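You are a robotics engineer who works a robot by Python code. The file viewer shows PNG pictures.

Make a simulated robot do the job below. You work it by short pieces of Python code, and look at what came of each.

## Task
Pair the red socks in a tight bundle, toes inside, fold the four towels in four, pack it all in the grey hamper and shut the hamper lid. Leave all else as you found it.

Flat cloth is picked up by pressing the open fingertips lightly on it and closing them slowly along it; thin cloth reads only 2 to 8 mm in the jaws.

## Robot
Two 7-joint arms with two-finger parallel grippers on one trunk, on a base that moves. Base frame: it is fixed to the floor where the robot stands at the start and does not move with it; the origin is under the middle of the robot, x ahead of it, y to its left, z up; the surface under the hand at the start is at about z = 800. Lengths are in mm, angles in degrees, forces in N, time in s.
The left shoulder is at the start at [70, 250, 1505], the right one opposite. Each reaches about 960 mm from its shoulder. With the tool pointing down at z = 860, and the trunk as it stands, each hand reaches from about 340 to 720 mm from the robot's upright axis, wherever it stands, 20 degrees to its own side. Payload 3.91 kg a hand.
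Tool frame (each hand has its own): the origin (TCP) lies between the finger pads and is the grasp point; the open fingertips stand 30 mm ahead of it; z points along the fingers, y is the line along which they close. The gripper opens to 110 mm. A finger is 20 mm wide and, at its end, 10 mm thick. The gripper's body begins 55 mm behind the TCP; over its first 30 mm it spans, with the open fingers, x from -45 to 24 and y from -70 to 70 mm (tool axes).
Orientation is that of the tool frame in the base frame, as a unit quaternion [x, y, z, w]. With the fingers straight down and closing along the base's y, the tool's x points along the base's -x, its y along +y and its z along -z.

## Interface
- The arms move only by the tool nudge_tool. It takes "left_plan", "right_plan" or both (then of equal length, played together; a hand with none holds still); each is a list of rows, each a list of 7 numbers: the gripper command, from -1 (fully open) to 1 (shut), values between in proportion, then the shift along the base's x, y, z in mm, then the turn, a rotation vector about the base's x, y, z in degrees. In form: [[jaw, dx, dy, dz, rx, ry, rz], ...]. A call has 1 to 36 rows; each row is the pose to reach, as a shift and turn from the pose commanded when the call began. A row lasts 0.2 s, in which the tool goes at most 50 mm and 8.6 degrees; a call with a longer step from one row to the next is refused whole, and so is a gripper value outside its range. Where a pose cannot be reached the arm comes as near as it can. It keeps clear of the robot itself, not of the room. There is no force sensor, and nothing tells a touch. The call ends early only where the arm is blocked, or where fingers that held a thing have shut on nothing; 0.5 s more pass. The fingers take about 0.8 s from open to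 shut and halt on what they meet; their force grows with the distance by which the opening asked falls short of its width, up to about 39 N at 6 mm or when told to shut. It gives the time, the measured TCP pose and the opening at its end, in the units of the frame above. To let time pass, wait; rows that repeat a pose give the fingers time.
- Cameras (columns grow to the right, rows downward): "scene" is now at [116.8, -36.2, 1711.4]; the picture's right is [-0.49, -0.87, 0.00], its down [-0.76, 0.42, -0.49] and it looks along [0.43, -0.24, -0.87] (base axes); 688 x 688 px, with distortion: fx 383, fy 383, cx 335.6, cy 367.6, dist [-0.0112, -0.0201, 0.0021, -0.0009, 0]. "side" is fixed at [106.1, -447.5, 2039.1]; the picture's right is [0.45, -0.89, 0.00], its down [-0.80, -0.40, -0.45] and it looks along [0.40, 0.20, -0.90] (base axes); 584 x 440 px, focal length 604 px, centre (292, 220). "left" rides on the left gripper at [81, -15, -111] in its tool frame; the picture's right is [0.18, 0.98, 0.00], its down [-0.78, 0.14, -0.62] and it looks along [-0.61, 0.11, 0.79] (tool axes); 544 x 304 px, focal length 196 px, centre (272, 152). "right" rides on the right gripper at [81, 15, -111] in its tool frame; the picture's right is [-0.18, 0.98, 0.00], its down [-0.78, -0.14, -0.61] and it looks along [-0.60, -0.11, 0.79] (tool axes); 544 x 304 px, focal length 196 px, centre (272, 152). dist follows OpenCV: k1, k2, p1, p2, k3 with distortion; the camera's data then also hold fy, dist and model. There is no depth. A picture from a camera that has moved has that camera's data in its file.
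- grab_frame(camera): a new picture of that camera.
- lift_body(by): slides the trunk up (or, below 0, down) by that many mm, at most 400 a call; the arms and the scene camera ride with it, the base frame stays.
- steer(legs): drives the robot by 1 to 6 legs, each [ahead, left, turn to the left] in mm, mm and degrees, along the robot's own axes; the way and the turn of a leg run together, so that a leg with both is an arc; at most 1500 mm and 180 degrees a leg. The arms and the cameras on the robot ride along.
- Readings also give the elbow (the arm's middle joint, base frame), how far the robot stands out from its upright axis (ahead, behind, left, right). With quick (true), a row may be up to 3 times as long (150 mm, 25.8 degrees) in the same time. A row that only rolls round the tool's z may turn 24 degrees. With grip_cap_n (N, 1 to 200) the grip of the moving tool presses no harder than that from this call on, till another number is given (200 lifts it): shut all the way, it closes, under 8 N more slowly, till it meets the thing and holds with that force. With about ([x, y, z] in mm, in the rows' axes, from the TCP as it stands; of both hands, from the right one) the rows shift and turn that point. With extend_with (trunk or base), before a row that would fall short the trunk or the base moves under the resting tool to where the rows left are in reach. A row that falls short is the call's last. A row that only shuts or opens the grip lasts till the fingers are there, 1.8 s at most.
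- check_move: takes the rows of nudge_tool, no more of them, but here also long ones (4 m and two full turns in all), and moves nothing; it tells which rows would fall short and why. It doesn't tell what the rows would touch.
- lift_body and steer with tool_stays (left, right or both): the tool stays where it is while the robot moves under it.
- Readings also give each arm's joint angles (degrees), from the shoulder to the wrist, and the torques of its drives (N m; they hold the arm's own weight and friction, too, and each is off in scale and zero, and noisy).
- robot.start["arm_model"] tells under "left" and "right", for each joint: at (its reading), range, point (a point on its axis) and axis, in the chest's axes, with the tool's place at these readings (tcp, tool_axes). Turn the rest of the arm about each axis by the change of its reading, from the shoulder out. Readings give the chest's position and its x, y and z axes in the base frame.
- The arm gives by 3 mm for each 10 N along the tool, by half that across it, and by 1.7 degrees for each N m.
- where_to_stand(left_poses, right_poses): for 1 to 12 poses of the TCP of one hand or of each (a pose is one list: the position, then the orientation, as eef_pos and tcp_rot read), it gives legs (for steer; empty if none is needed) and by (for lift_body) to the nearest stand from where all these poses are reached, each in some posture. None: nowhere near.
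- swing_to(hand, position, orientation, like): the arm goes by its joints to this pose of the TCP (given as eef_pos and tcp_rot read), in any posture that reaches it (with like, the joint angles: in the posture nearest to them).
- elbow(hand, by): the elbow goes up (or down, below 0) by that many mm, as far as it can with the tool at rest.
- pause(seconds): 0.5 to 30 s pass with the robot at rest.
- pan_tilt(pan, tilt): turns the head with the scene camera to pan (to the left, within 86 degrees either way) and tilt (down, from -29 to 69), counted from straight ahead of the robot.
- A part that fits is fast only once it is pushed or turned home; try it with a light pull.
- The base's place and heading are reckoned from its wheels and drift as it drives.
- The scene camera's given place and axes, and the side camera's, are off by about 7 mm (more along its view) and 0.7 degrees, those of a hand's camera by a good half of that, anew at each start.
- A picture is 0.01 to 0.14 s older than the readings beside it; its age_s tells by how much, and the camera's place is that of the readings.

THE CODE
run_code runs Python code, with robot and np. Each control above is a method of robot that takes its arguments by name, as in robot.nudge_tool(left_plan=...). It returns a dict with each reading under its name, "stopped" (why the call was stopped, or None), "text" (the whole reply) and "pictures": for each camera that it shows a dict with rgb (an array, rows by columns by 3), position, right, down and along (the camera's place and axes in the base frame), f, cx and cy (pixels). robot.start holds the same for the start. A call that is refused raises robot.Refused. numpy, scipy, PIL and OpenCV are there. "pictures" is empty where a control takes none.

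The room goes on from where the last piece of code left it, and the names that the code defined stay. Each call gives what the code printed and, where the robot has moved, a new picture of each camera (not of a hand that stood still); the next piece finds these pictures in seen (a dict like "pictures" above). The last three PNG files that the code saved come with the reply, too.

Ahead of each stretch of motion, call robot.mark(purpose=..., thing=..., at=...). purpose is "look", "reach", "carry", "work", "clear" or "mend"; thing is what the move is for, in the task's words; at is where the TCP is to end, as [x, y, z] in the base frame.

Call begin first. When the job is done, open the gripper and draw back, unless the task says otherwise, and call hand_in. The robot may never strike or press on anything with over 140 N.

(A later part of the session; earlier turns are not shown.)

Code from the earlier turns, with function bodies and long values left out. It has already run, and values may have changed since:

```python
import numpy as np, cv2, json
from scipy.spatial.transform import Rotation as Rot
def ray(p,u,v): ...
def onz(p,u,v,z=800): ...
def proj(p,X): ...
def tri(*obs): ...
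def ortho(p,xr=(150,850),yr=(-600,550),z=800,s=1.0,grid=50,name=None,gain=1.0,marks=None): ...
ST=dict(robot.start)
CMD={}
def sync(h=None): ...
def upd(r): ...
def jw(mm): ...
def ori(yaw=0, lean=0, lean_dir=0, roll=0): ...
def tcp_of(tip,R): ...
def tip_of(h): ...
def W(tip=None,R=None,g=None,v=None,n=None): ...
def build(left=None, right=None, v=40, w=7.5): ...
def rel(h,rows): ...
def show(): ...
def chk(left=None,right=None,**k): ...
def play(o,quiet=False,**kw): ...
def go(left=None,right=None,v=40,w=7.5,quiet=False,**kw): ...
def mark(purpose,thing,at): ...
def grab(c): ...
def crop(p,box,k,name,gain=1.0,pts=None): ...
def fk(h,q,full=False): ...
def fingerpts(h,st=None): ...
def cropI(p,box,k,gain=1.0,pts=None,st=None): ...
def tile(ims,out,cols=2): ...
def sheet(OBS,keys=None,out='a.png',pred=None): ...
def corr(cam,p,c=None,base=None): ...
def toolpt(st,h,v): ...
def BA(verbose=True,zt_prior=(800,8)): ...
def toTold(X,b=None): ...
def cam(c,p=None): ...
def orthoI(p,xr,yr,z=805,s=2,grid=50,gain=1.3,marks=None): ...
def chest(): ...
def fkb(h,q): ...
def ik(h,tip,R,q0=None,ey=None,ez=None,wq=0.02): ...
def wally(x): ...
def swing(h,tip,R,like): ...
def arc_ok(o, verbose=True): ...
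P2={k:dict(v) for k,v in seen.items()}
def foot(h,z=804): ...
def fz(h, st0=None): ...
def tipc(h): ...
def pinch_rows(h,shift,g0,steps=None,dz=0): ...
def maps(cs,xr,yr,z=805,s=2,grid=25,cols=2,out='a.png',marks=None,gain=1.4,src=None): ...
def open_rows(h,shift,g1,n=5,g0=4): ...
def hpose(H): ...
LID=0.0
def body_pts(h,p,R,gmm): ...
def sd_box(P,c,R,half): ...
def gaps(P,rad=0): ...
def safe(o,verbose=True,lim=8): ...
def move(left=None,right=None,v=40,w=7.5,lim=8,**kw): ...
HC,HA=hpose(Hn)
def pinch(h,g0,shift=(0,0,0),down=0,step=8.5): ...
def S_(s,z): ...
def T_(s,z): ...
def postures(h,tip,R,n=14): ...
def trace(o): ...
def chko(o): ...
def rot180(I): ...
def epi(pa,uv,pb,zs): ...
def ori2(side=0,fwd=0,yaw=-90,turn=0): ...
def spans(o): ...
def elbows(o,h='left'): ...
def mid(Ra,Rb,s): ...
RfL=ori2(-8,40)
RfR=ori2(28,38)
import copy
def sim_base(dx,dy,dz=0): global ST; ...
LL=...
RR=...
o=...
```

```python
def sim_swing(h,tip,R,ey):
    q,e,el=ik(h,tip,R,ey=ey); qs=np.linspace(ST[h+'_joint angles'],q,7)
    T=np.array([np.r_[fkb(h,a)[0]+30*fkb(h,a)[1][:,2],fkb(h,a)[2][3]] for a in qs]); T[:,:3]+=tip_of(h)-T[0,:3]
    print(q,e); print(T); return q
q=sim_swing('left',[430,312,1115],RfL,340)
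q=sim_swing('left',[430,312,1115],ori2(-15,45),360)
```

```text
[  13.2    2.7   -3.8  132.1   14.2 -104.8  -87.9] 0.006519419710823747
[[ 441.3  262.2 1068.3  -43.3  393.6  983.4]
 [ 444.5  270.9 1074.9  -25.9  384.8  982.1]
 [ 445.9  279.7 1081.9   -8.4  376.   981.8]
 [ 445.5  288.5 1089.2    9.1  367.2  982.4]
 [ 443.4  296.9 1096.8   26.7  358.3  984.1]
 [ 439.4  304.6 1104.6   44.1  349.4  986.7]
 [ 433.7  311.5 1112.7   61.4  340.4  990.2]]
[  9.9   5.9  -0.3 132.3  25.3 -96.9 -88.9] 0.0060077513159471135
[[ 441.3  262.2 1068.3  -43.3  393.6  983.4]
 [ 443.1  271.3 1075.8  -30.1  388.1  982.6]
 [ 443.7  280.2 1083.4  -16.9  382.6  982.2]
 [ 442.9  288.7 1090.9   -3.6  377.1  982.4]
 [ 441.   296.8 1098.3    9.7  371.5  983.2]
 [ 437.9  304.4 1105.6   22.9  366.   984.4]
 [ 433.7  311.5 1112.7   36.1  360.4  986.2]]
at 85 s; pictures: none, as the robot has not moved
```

```python
RfL=ori2(-15,42)
mark('work','white towel',tcp_of([430,312,1115],RfL))
if move(right=[W([430,66,1119],RfR)],v=25):
    q,e,el=ik('left',[430,312,1115],RfL,ey=345)
    swing('left',[430,312,1115],RfL,q)
```

```text
right 4 rows; elbow end [ 119.9 -177.4  986.8] ik err 0.0 q6 -98.0 q7 117.0 119.0 {}
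rows 4 t 86.8 wall 2
left tip [ 441.9  263.1 1068.1] err [-0.1  1.   0.1] w 3.4 elb [-42.0, 393.0, 984.0] q [-0.8, 12.7, -9.9, 129.3, 26.3, -67.2, -53.9]
right tip [ 428.6   65.9 1119.7] err [-1.5 -0.   0.7] w 3.7 elb [120.2, -179.0, 985.9] q [11.1, 1.7, -22.7, 134.7, 11.8, -97.9, 119.3]
None
left tip [ 430.2  312.3 1114.7] err [ 0.2  0.4 -0.3] w 3.4 elb [51.1, 636.1, 1169.0] q [30.7, 53.4, -40.0, 132.1, 42.3, -69.0, -43.4]
right tip [ 428.7   67.4 1119.7] err [-1.3  1.4  0.7] w 3.7 elb [118.9, -179.0, 987.0] q [11.1, 1.6, -22.7, 134.6, 11.9, -97.8, 119.2]
at 89 s; pictures: scene, right, left, side
```

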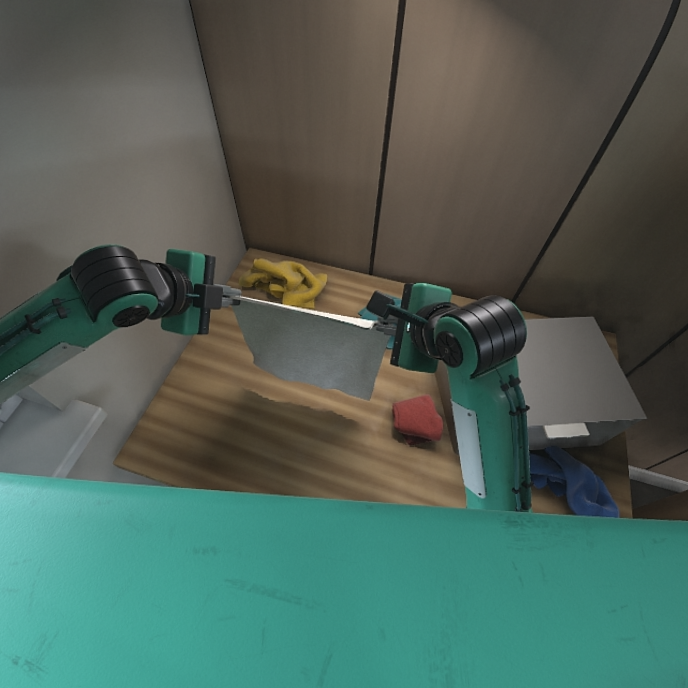

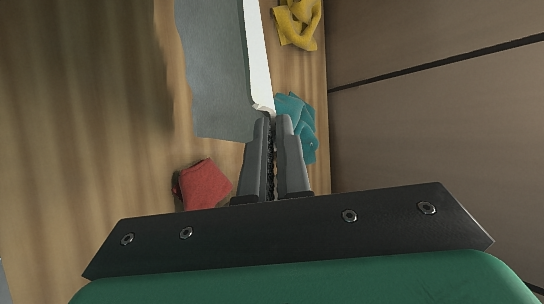

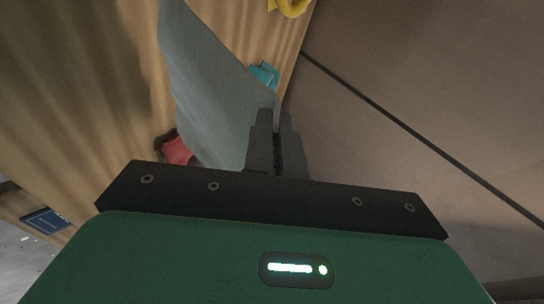

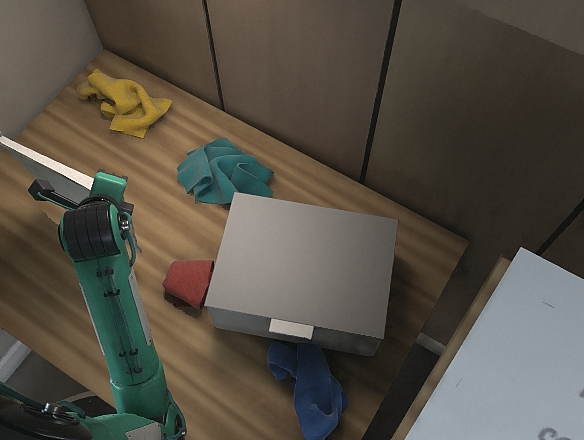

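```python
print(ST['text'])
mark('mend','left elbow by the window',ST['left_eef_pos'])
r=upd(robot.pan_tilt(pan=75,tilt=40)); print(r['stopped'])
Gw=grab('scene'); cropI(Gw,(0,0,688,688),2,1.3,[proj(cam('scene',Gw),ST['left_elbow'])],st=50).save('a.png')
```

```text
time: 89.1
left_eef_pos: [410.8, 320.2, 1136.2]
left_tcp_rot: [0.688, 0.621, 0.163, 0.339]
left_gripper_width: 3.4
left_joint angles: [30.7, 53.4, -40.0, 132.1, 42.3, -69.0, -43.4]
left_joint torques: [14.59, 11.34, 6.71, 3.38, -0.58, 0.09, -0.05]
left_elbow: [51.1, 636.1, 1169.0]
right_eef_pos: [412.4, 53.3, 1140.6]
right_tcp_rot: [0.593, 0.705, 0.385, 0.061]
right_gripper_width: 3.7
right_joint angles: [11.1, 1.6, -22.7, 134.6, 11.9, -97.8, 119.2]
right_joint torques: [10.52, -2.31, 0.78, 7.14, -0.2, 0.72, 0.11]
right_elbow: [118.9, -179.0, 987.0]
trunk travel left (down, up): [-810.0, 130.0]
robot x, y, heading: [-76.9, 51.9, 7.5]
stands out: [550.0, 290.0, 650.0, 330.0]
chest position: [-76.0, 51.2, 1375.2]
chest axes: [[0.9904, 0.1381, -0.0026], [-0.1381, 0.9904, -0.0008], [0.0025, 0.0012, 1.0]]
head pan, tilt: [3.0, 58.0]
None
at 91 s; pictures: scene, side, a.png
```

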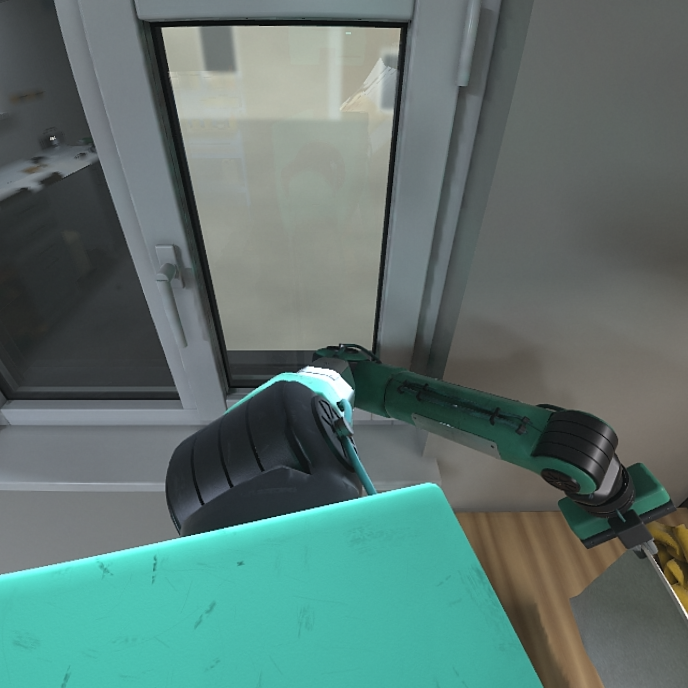

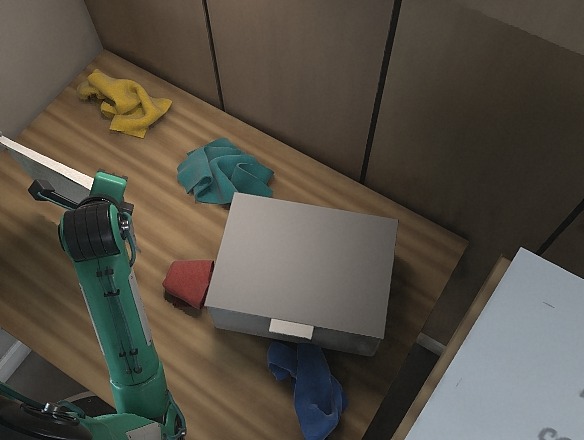

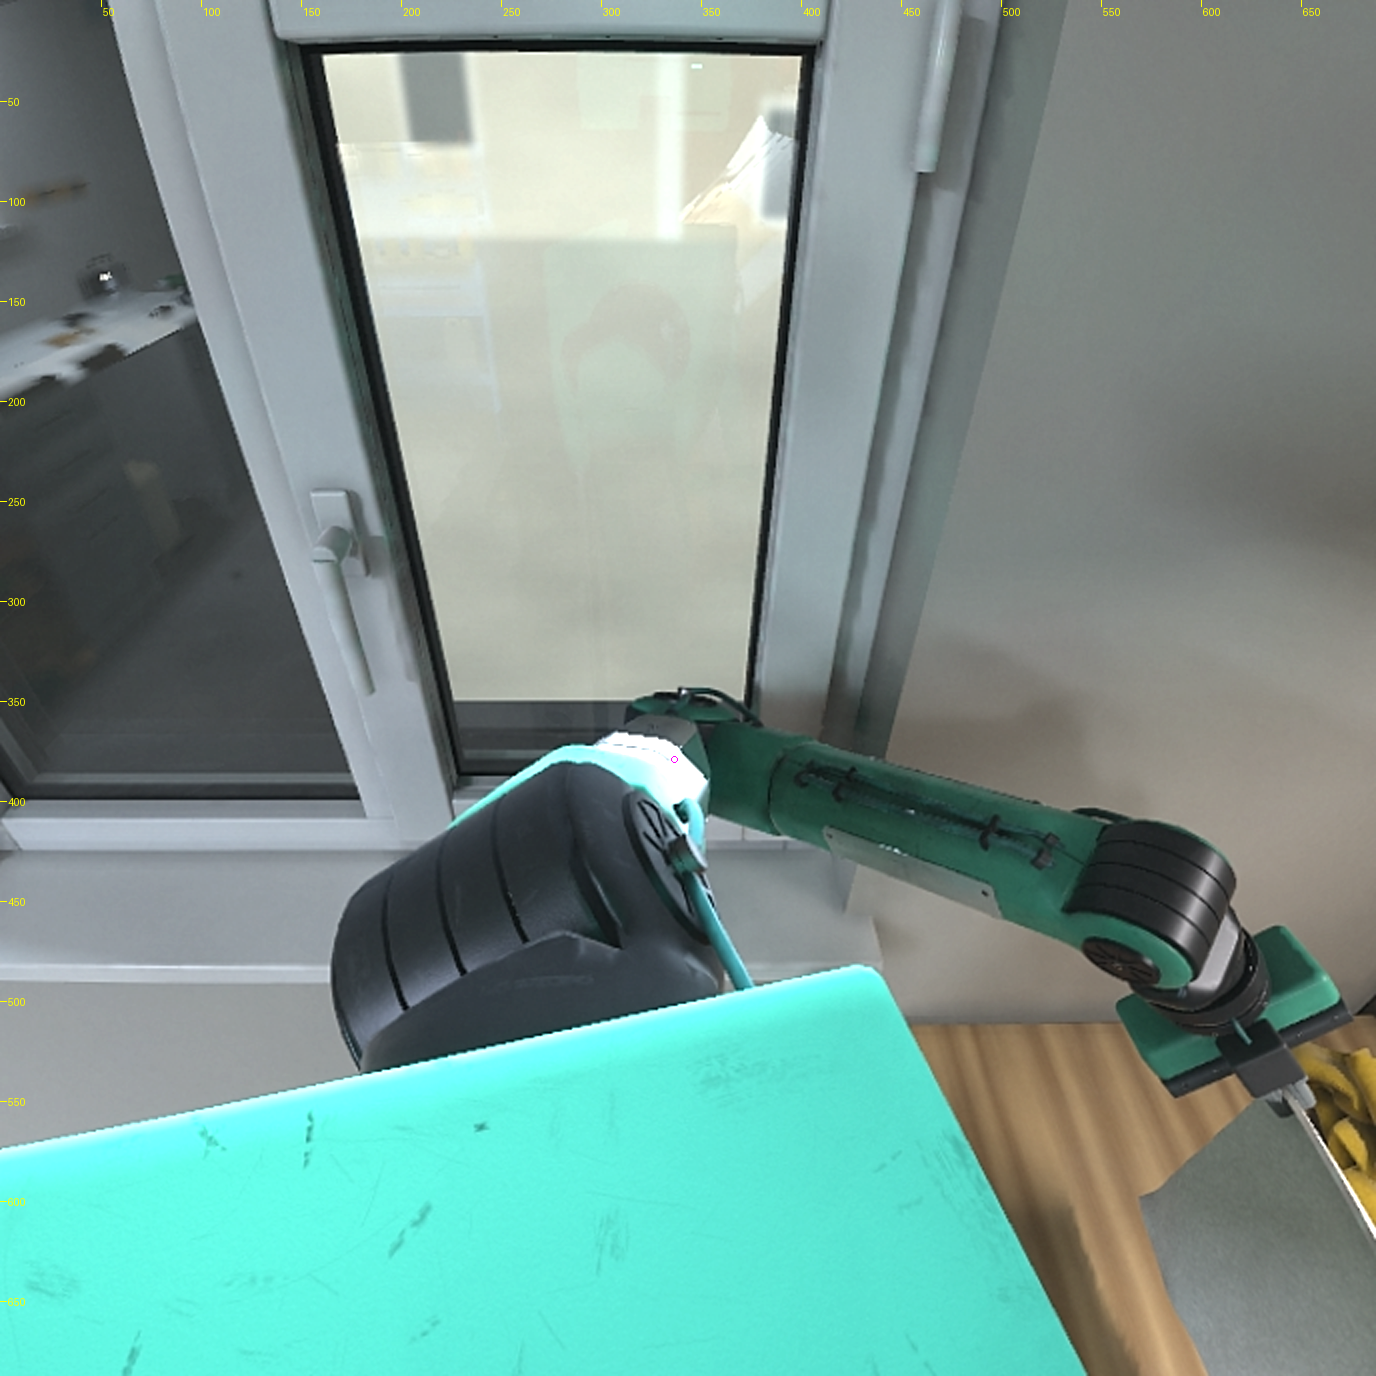

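```python
Cw=cam('scene',Gw); C2=cam('scene',P2['scene'])
print('table edge',onz(Cw,460,511,800),onz(Cw,555,511.5,800))
print('sill corner at wall',tri((Cw,437,459),(C2,73,398)),'outer',tri((Cw,441,484),(C2,103,408)),'jamb',tri((Cw,423,457),(C2,63,408)))
def onwall(p,uv,off=0):
    o_,d=ray(p,*uv); n=np.array([0.0985,1,0]); return o_+d*(505+887*0.0985+off-n@o_)/(n@d)
for off in(0,20,40):
    a=onwall(Cw,(423,457),off); b=onwall(C2,(63,408),off); print(off,a,b,'edge',onz(Cw,380,483,a[2]),onz(Cw,80,483,a[2]),'frame',onz(Cw,400,425,a[2]))
tile([cropI(Gw,(350,380,480,520),5,1.3),cropI(P2['scene'],(0,355,130,495),5,1.5)],'a.png')
R_=CMD['left'][1]; tp=tipc('left'); q=np.array(ST['left_joint angles'])
for ez in range(1160,980,-20):
    q,e,el=ik('left',tp,R_,q,ez=ez,wq=0.001); print(q.round(),el.round(),round(e,1))
```

```text
table edge [333.9 563.3 800. ] [555.  536.9 800. ]
sill corner at wall (array([247.6, 577.3, 991.8]), [0.6, 0.6]) outer (array([257.9, 552.7, 940.4]), [0.8, 0.8]) jamb (array([231.8, 602.9, 968. ]), [2.5, 2.5])
0 [ 213.7  571.3 1010.4] [ 221.9  570.5 1008. ] edge [ 119.4  523.7 1010.4] [-422.2  578.9 1010.4] frame [ 188.7  655.5 1010.4]
20 [223.6 590.3 983.4] [228.8 589.8 985.5] edge [125.2 540.6 983.4] [-440.4  598.3  983.4] frame [197.5 678.2 983.4]
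40 [233.6 609.4 956.4] [235.7 609.2 963. ] edge [131.  557.5 956.4] [-458.6  617.6  956.4] frame [206.3 701.  956.4]
[ 30.  52. -39. 131.  42. -70. -44.] [  53.  633. 1160.] 0.0
[ 27.  49. -35. 131.  41. -73. -47.] [  50.  620. 1140.] 0.0
[ 24.  46. -30. 131.  41. -75. -51.] [  46.  605. 1120.] 0.0
[ 21.  42. -26. 131.  40. -78. -54.] [  43.  587. 1100.] 0.0
[ 19.  38. -23. 131.  39. -81. -57.] [  41.  566. 1080.] 0.0
[ 17.  34. -19. 131.  38. -84. -61.] [  39.  542. 1060.] 0.0
[ 15.  29. -15. 131.  36. -88. -66.] [  38.  513. 1040.] 0.0
[ 14.  23. -11. 131.  34. -92. -71.] [  39.  475. 1020.] 0.0
[ 12.  14.  -6. 131.  30. -96. -79.] [  42.  419. 1000.] 0.0
at 91 s; pictures: a.png
```

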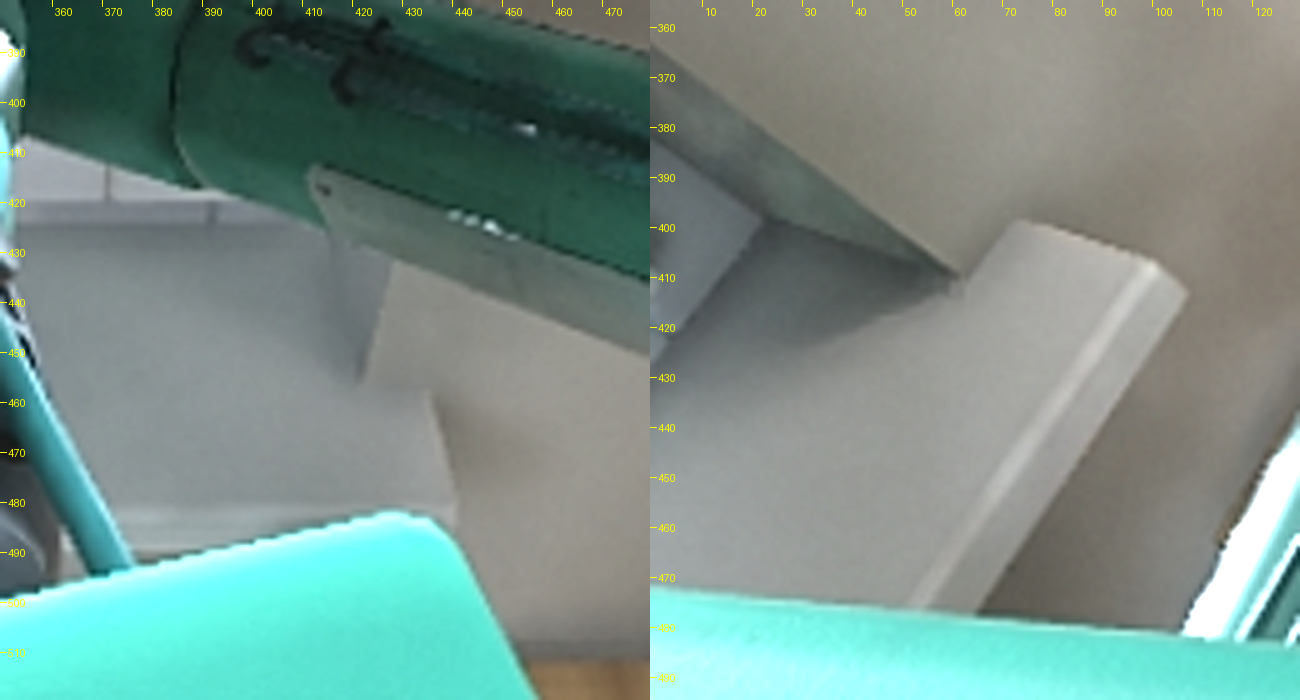

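```python
mark('mend','left elbow by the window',np.array(ST['left_eef_pos'])+[0,0,110])
def resync_keep(r,before):
    for h in('left','right'):
        d=np.array(ST[h+'_eef_pos'])-before[h]; CMD[h]=(CMD[h][0]+d,CMD[h][1])
def body(by,**k):
    b={h:np.array(ST[h+'_eef_pos']) for h in('left','right')}
    r=upd(robot.lift_body(by=by,**k)); print(r['stopped'],ST['chest position'])
    if not k: 
        for h in b: CMD[h]=(CMD[h][0]+[0,0,by],CMD[h][1])
body(110); show()
r=upd(robot.elbow(hand='left',by=-190)); print(r['stopped']); 
r=upd(robot.pan_tilt(pan=3,tilt=58)); show()
def gaps(P,rad=0):
    Rh=Rot.from_euler('z',HA,degrees=True); c=np.array([HC[0],HC[1],872.]); g={}
    if LID<5:
        g['hamper']=min(sd_box(P,c,Rh,np.array([123,169,74])).min(),sd_box(P,c+Rh.apply([-135,0,73]),Rh,np.array([13,41,3])).min())
    else:
        g['hamper']=min(sd_box(P,c+Rh.apply(o),Rh,np.array(hf)).min() for o,hf in(((118,0,-1),(3,166,72)),((-118,0,-1),(3,166,72)),((0,163,-1),(121,3,72)),((0,-163,-1),(121,3,72))))
        Rl_=Rh*Rot.from_euler('y',LID,degrees=True); hg=c+Rh.apply([122,0,71])
        g['lid']=min(sd_box(P,hg+Rl_.apply([-122,0,0]),Rl_,np.array([123,169,3])).min(),sd_box(P,hg+Rl_.apply([-257,0,0]),Rl_,np.array([13,41,3])).min())
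    g['wall']=min((wally(P[:,0])+5-P[:,1]).min(),(784+(P[:,1]+544.6)*0.0985-P[:,0]).min())
    g['sill']=sd_box(P,np.array([-250,613,988]),Rot.from_euler('z',-5.6,degrees=True),np.array([505,50,18])).min()
    g['easel']=(P[:,1]+600).min()
    return {k:v-rad for k,v in g.items()}
```

```text
None [-76.2, 51.1, 1484.7]
left tip [ 430.1  312.6 1223.7] err [ 0.1  0.7 -1.3] w 3.4 elb [51.0, 636.9, 1279.0] q [30.8, 53.5, -40.1, 132.0, 42.3, -68.8, -43.4]
right tip [ 428.7   67.4 1229.5] err [-1.3  1.4  0.5] w 3.7 elb [119.9, -178.8, 1096.1] q [11.3, 1.7, -22.8, 134.6, 11.9, -97.9, 119.4]
None
left tip [ 429.7  312.2 1224.6] err [-0.3  0.1 -0.4] w 3.4 elb [43.9, 387.1, 1103.0] q [11.5, 9.9, -2.6, 132.3, 27.6, -99.0, -83.8]
right tip [ 428.8   66.7 1229.8] err [-1.2  0.7  0.7] w 3.7 elb [119.9, -178.8, 1096.1] q [11.2, 1.7, -22.8, 134.7, 11.9, -97.9, 119.4]
at 97 s; pictures: scene, right, left, side
```

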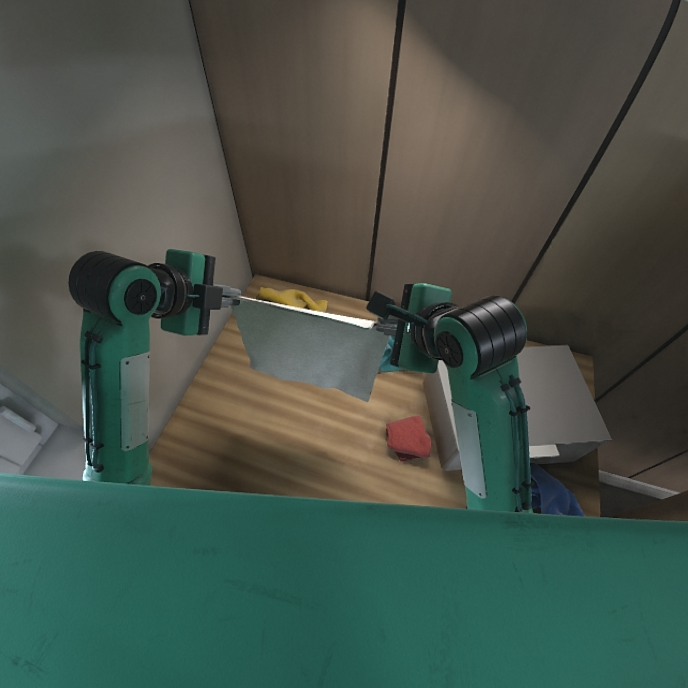

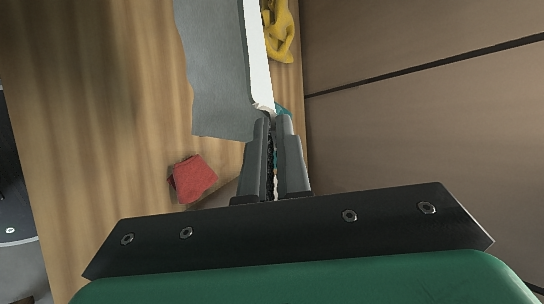

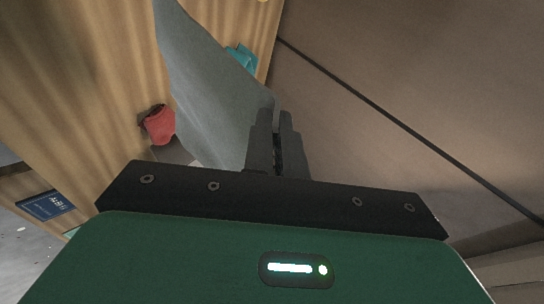

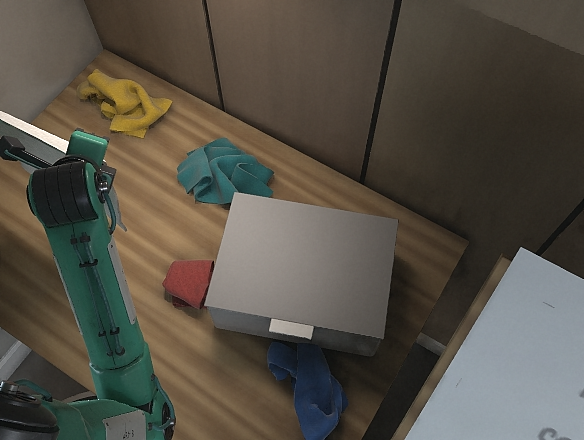

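```python
G={c:grab(c) for c in('scene','side','left','right')}; Q={c:cam(c,G[c]) for c in G}
tile([cropI(G['scene'],(215,275,405,415),5,1.6),cropI(G['right'],(150,0,340,150),5,1.5),cropI(G['left'],(130,0,320,175),5,2.2),cropI(G['side'],(0,95,190,245),5,1.3)],'a.png')
print(tri((Q['scene'],368,402),(Q['right'],192,135)))
for x in(420,435,450):
    o_,d=ray(Q['scene'],251,368); print(o_+d*(x-o_[0])/d[0])
```

```text
(array([416.9,  67.4, 970.2]), [0.9, 0.9])
[ 420.   319.8 1018.2]
[435.  329.9 990.8]
[450.  340.  963.5]
at 97 s; pictures: a.png
```

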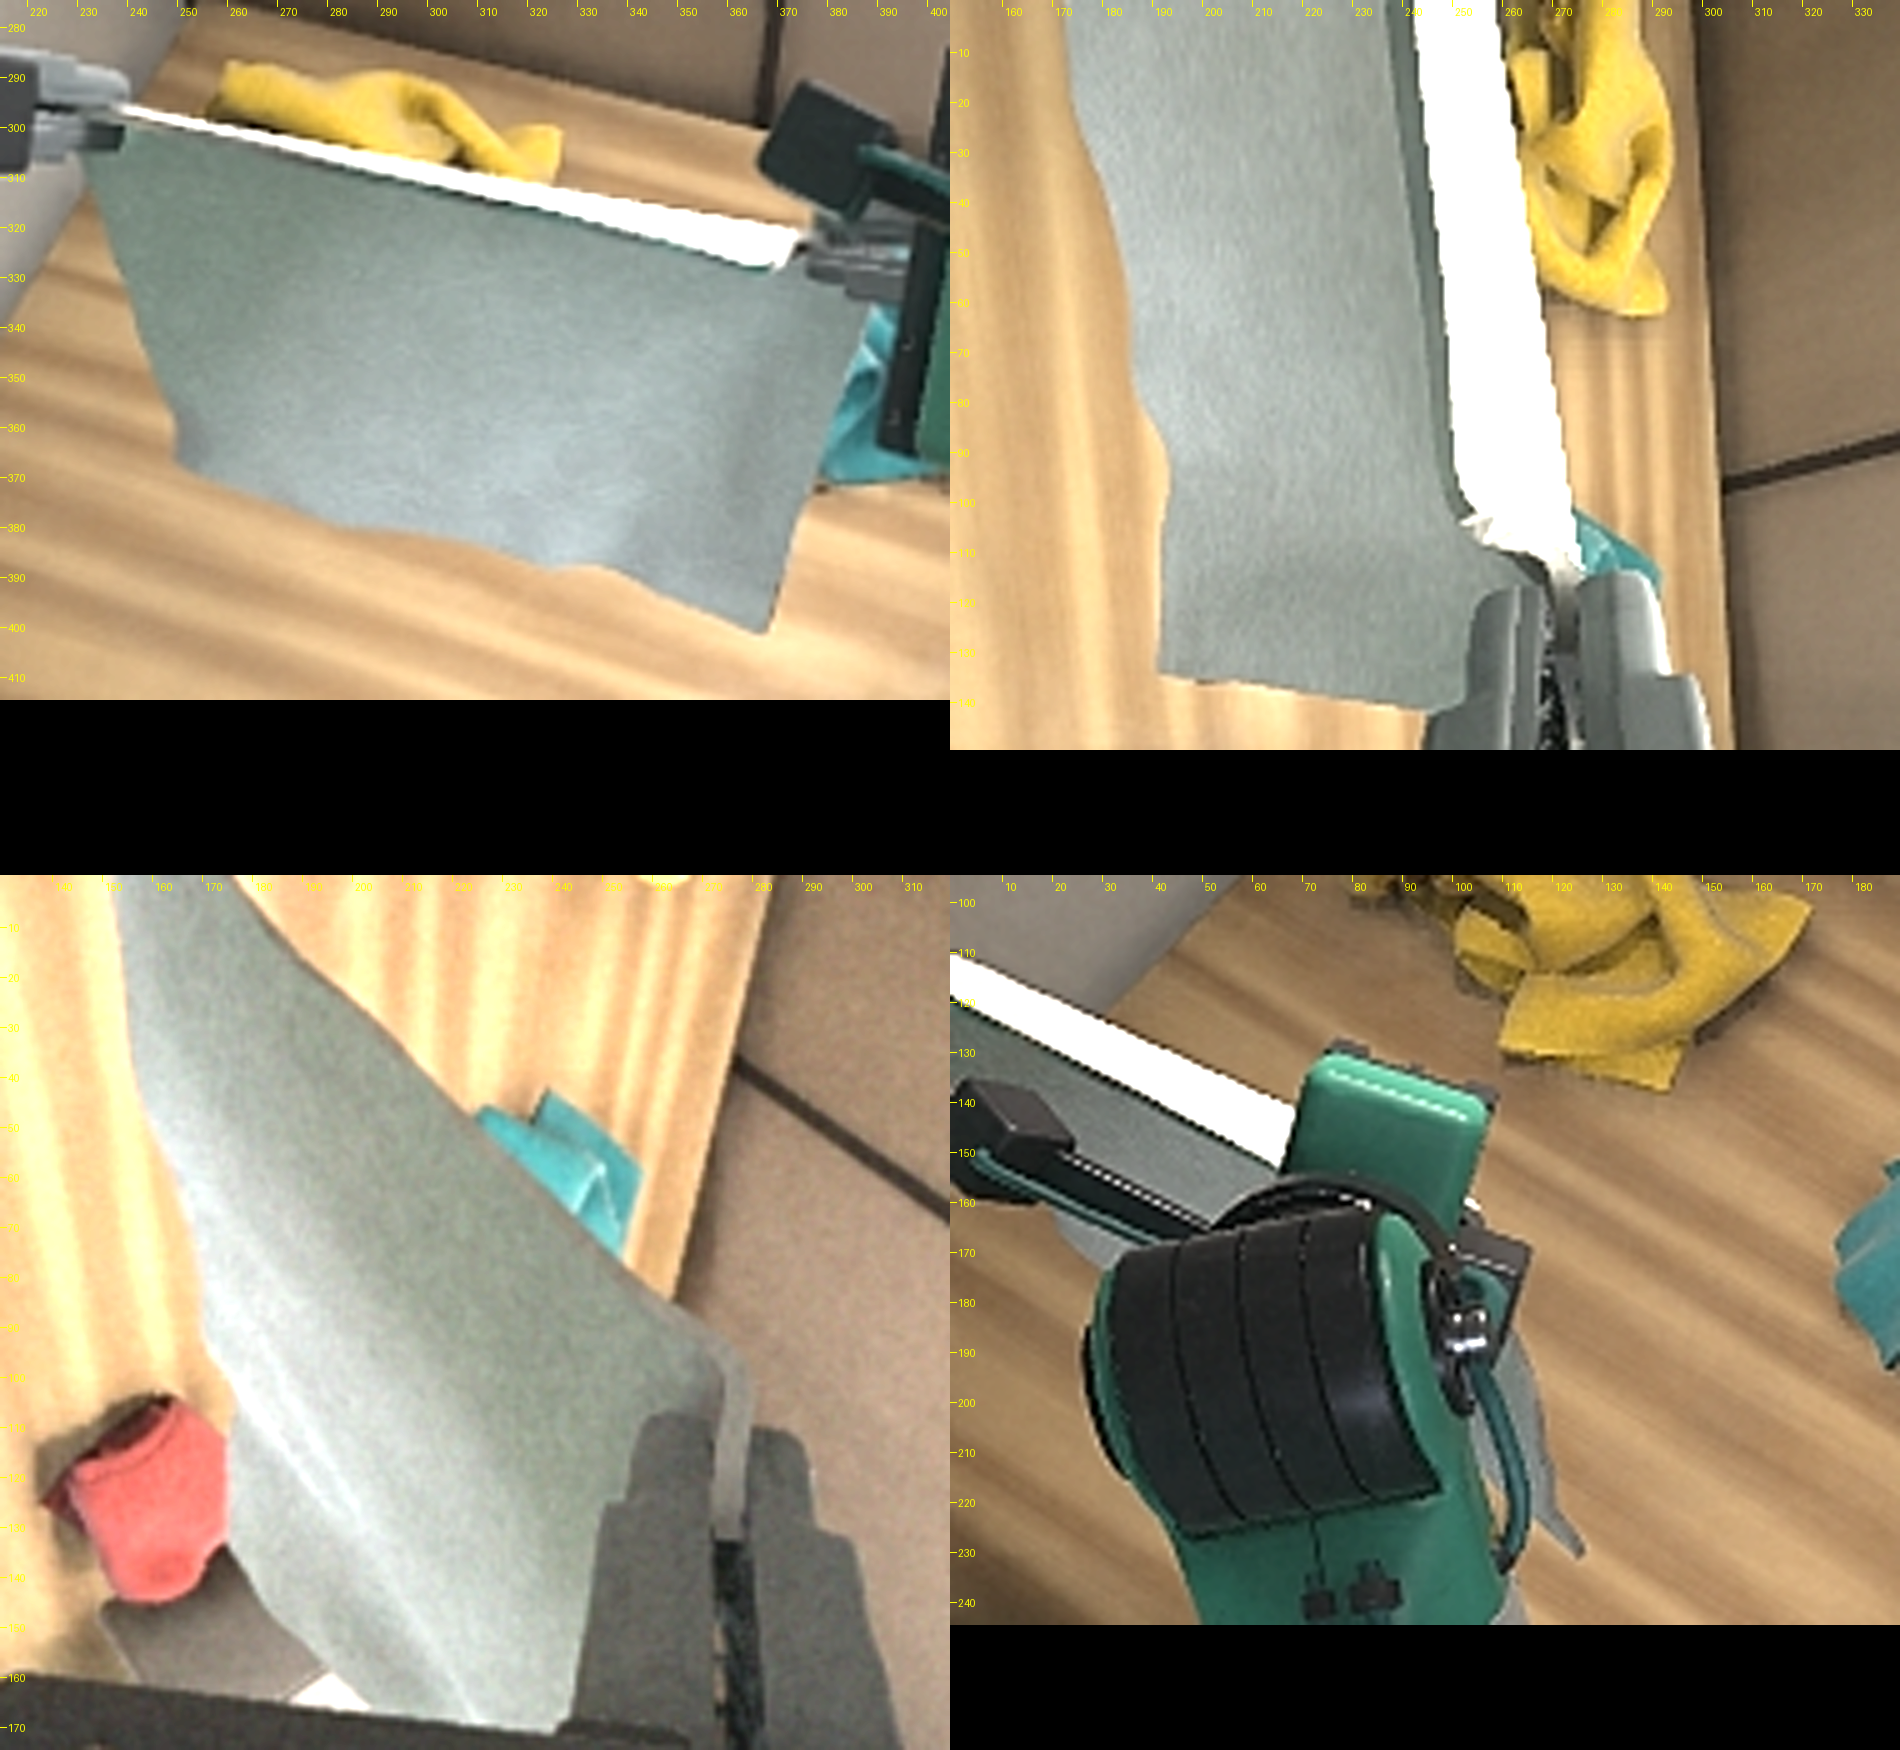

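```python
yl,yr=311,69
def both(x,z,sl,sr,fw,v=None,dl=0,dr=0): return W([x+dl,yl,z],ori2(sl,fw),v=v),W([x+dr,yr,z+5],ori2(sr,fw),v=v)
ws=[both(402,1110,-14,26,34,v=35),both(405,1062,-14,26,28,v=22),both(455,1022,-14,25,22,v=24),both(525,968,-14,24,14,v=26),both(588,925,-14,22,8,v=22)]
o=build([a for a,b in ws],[b for a,b in ws]); 
mark('work','white towel',o['left'][-1][0])
if safe(o,lim=15) and chko(o): play(o)
maps(['scene','side','left','right'],(330,640),(10,370),803,2.2)
```

```text
left 16 rows; elbow end [ 188.8  356.5 1163.4] ik err 0.0 q6 -96.0 q7 -93.0 -85.0 {}
right 16 rows; elbow end [ 217.6 -155.8 1136.5] ik err 0.0 q6 -93.0 q7 110.0 119.0 {}
check: every row is in reach
rows 16 t 101.2 wall 5
left tip [589.2 311.3 923.8] err [ 1.3  0.1 -1.1] w 3.4 elb [185.1, 356.9, 1160.9] q [33.1, 3.2, -11.2, 57.4, 22.4, -81.8, -92.2]
right tip [587.5  70.5 929.6] err [-0.4  1.5 -0.3] w 3.7 elb [214.0, -156.9, 1133.7] q [25.9, 0.2, -16.7, 68.3, 24.8, -77.6, 110.3]
at 101 s; pictures: scene, right, left, side, a.png
```

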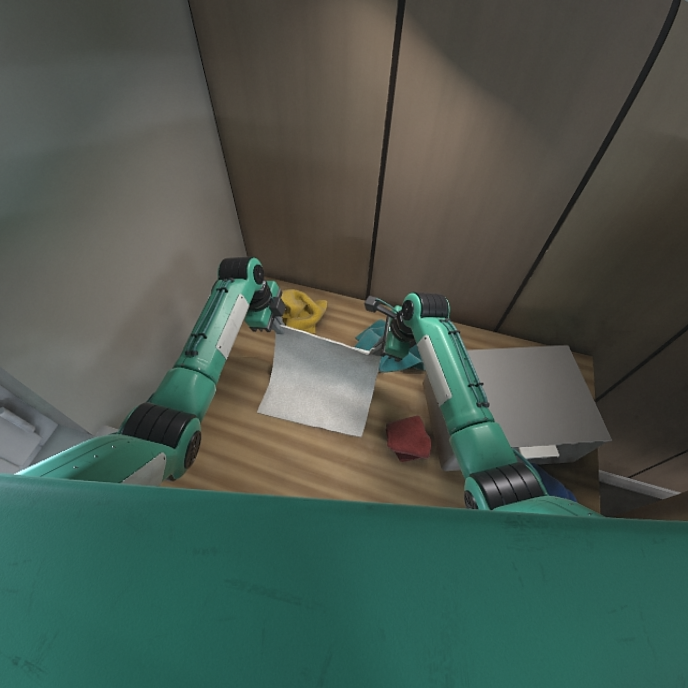

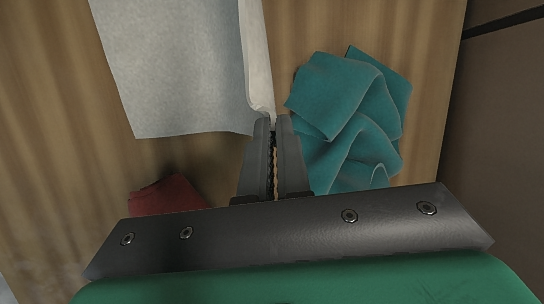

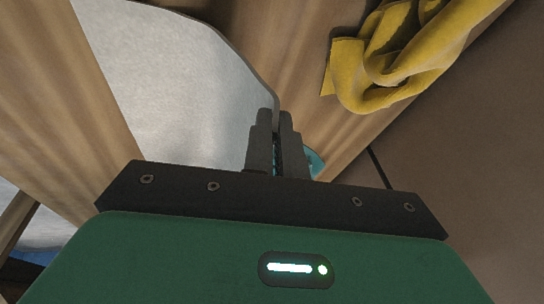

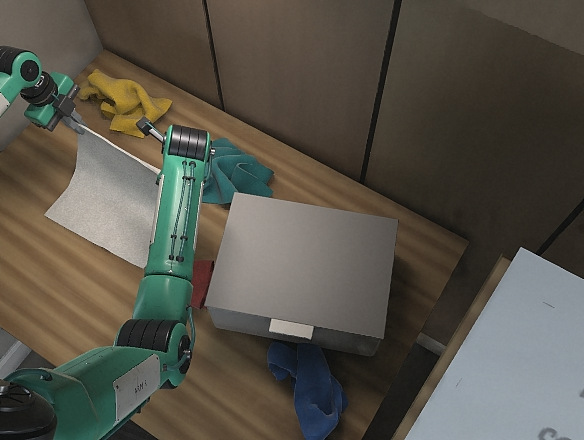

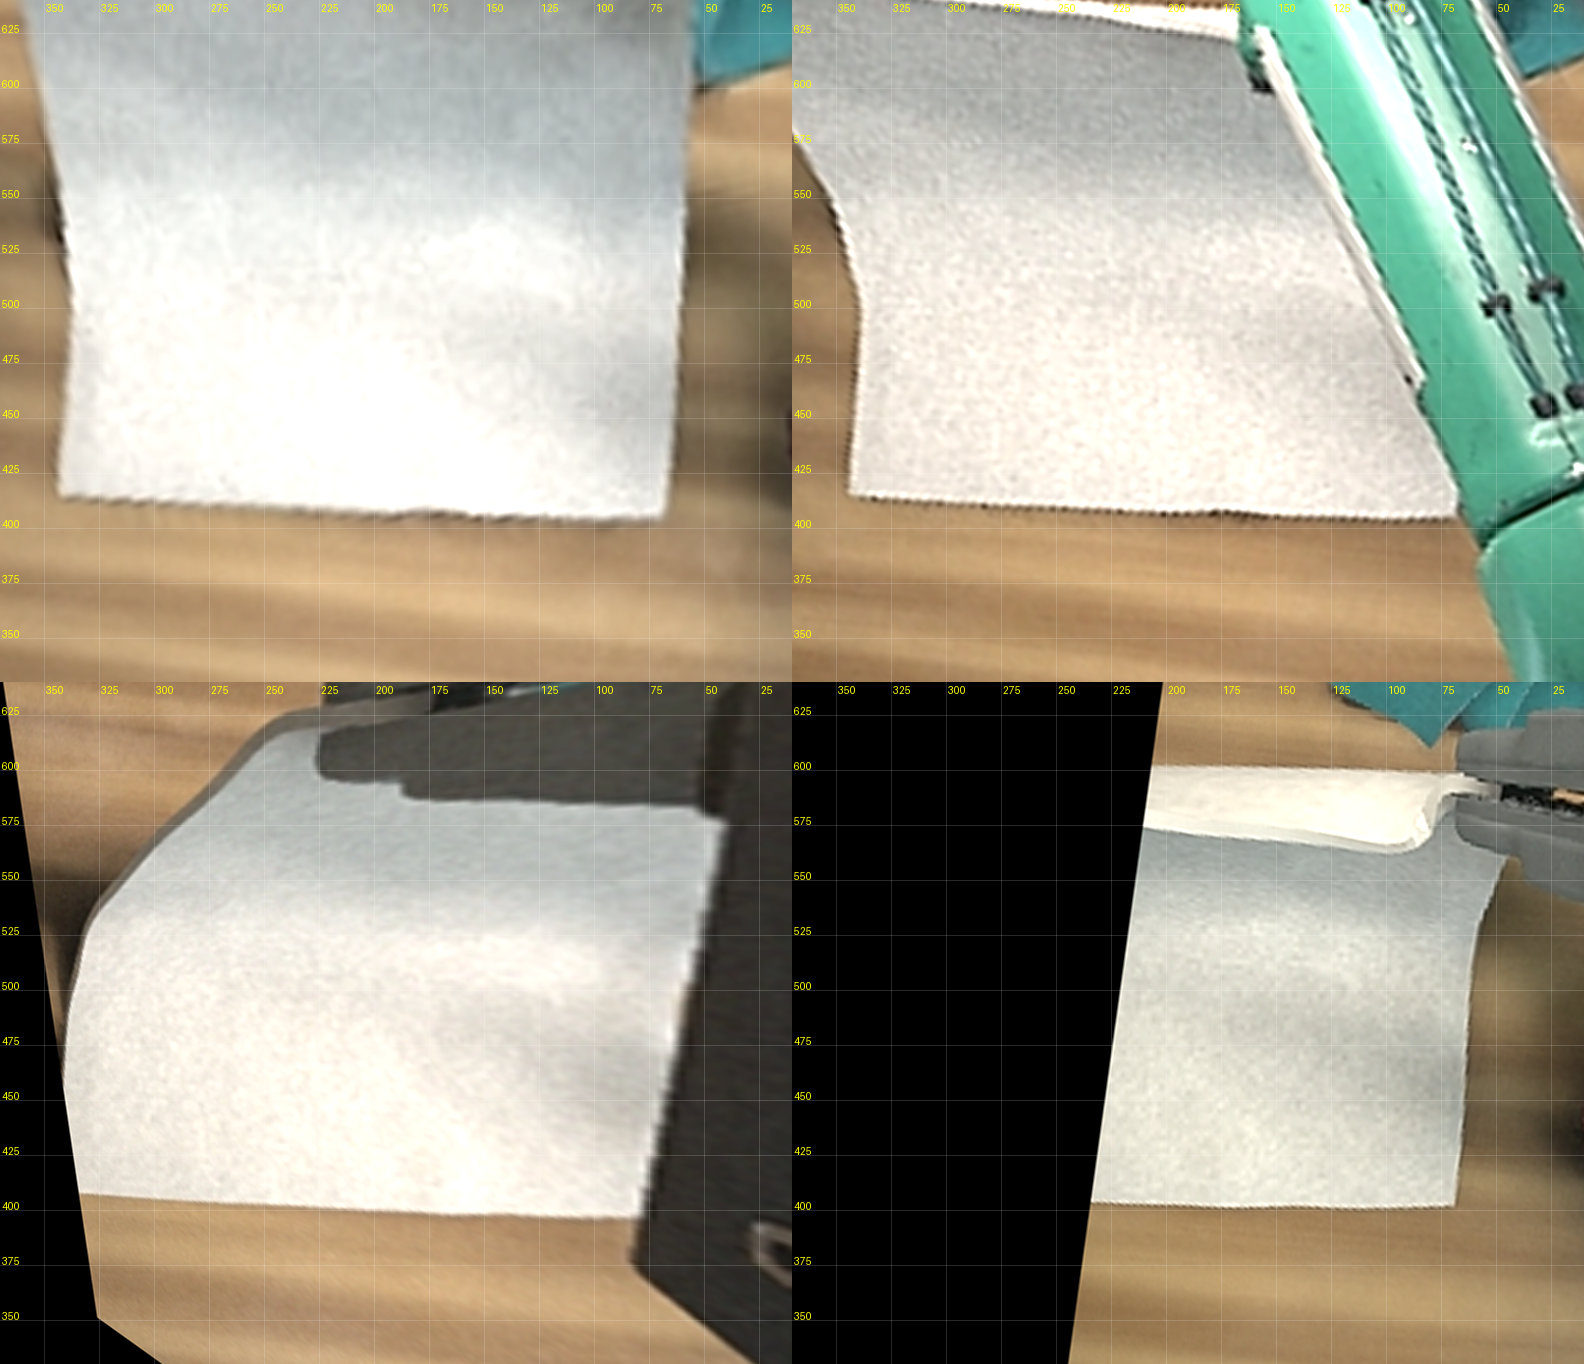

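```python
Lw=[W([545,315,915],ori2(-14,16),v=22),W([490,322,893],ori2(-14,26),v=22),W([452,327,855],ori2(-14,34),v=22),W([436,329,818],ori2(-14,38,turn=-2),v=15)]
Rw_=[W([540,73,920],ori2(22,16),v=22),W([481,80,898],ori2(22,26),v=22),W([441,85,860],ori2(22,34),v=22),W([424,87,823],ori2(22,38,turn=-2),v=15)]
o=build(Lw,Rw_); mark('work','white towel',o['left'][-1][0])
if safe(o,lim=15) and chko(o): play(o)
maps(['scene','side','left','right'],(340,590),(20,380),808,2.2)
tile([cropI(grab('left'),(170,30,370,180),4,1.6),cropI(grab('right'),(170,30,370,180),4,1.3)],'b.png')
```

```text
left 11 rows; elbow end [ -49.   377.5 1090.5] ik err 0.0 q6 -80.0 q7 -111.0 -93.0 {'hand-table': (29, 10)}
right 11 rows; elbow end [  -8.6 -175.7 1086.9] ik err 0.0 q6 -75.0 q7 111.0 115.0 {'hand-table': (23, 10)}
check: every row is in reach
rows 11 t 104.7 wall 4
left tip [436.2 329.1 818.4] err [0.3 0.1 0.5] w 3.4 elb [-51.1, 374.1, 1091.0] q [-2.4, 10.1, -8.3, 80.7, 34.1, -42.4, -111.4]
right tip [422.7  88.1 824.6] err [-1.2  1.   1.7] w 3.7 elb [-9.9, -178.9, 1086.0] q [-7.4, -0.9, -23.0, 83.9, -3.8, -34.6, 115.9]
at 105 s; pictures: scene, right, left, side, a.png, b.png
```

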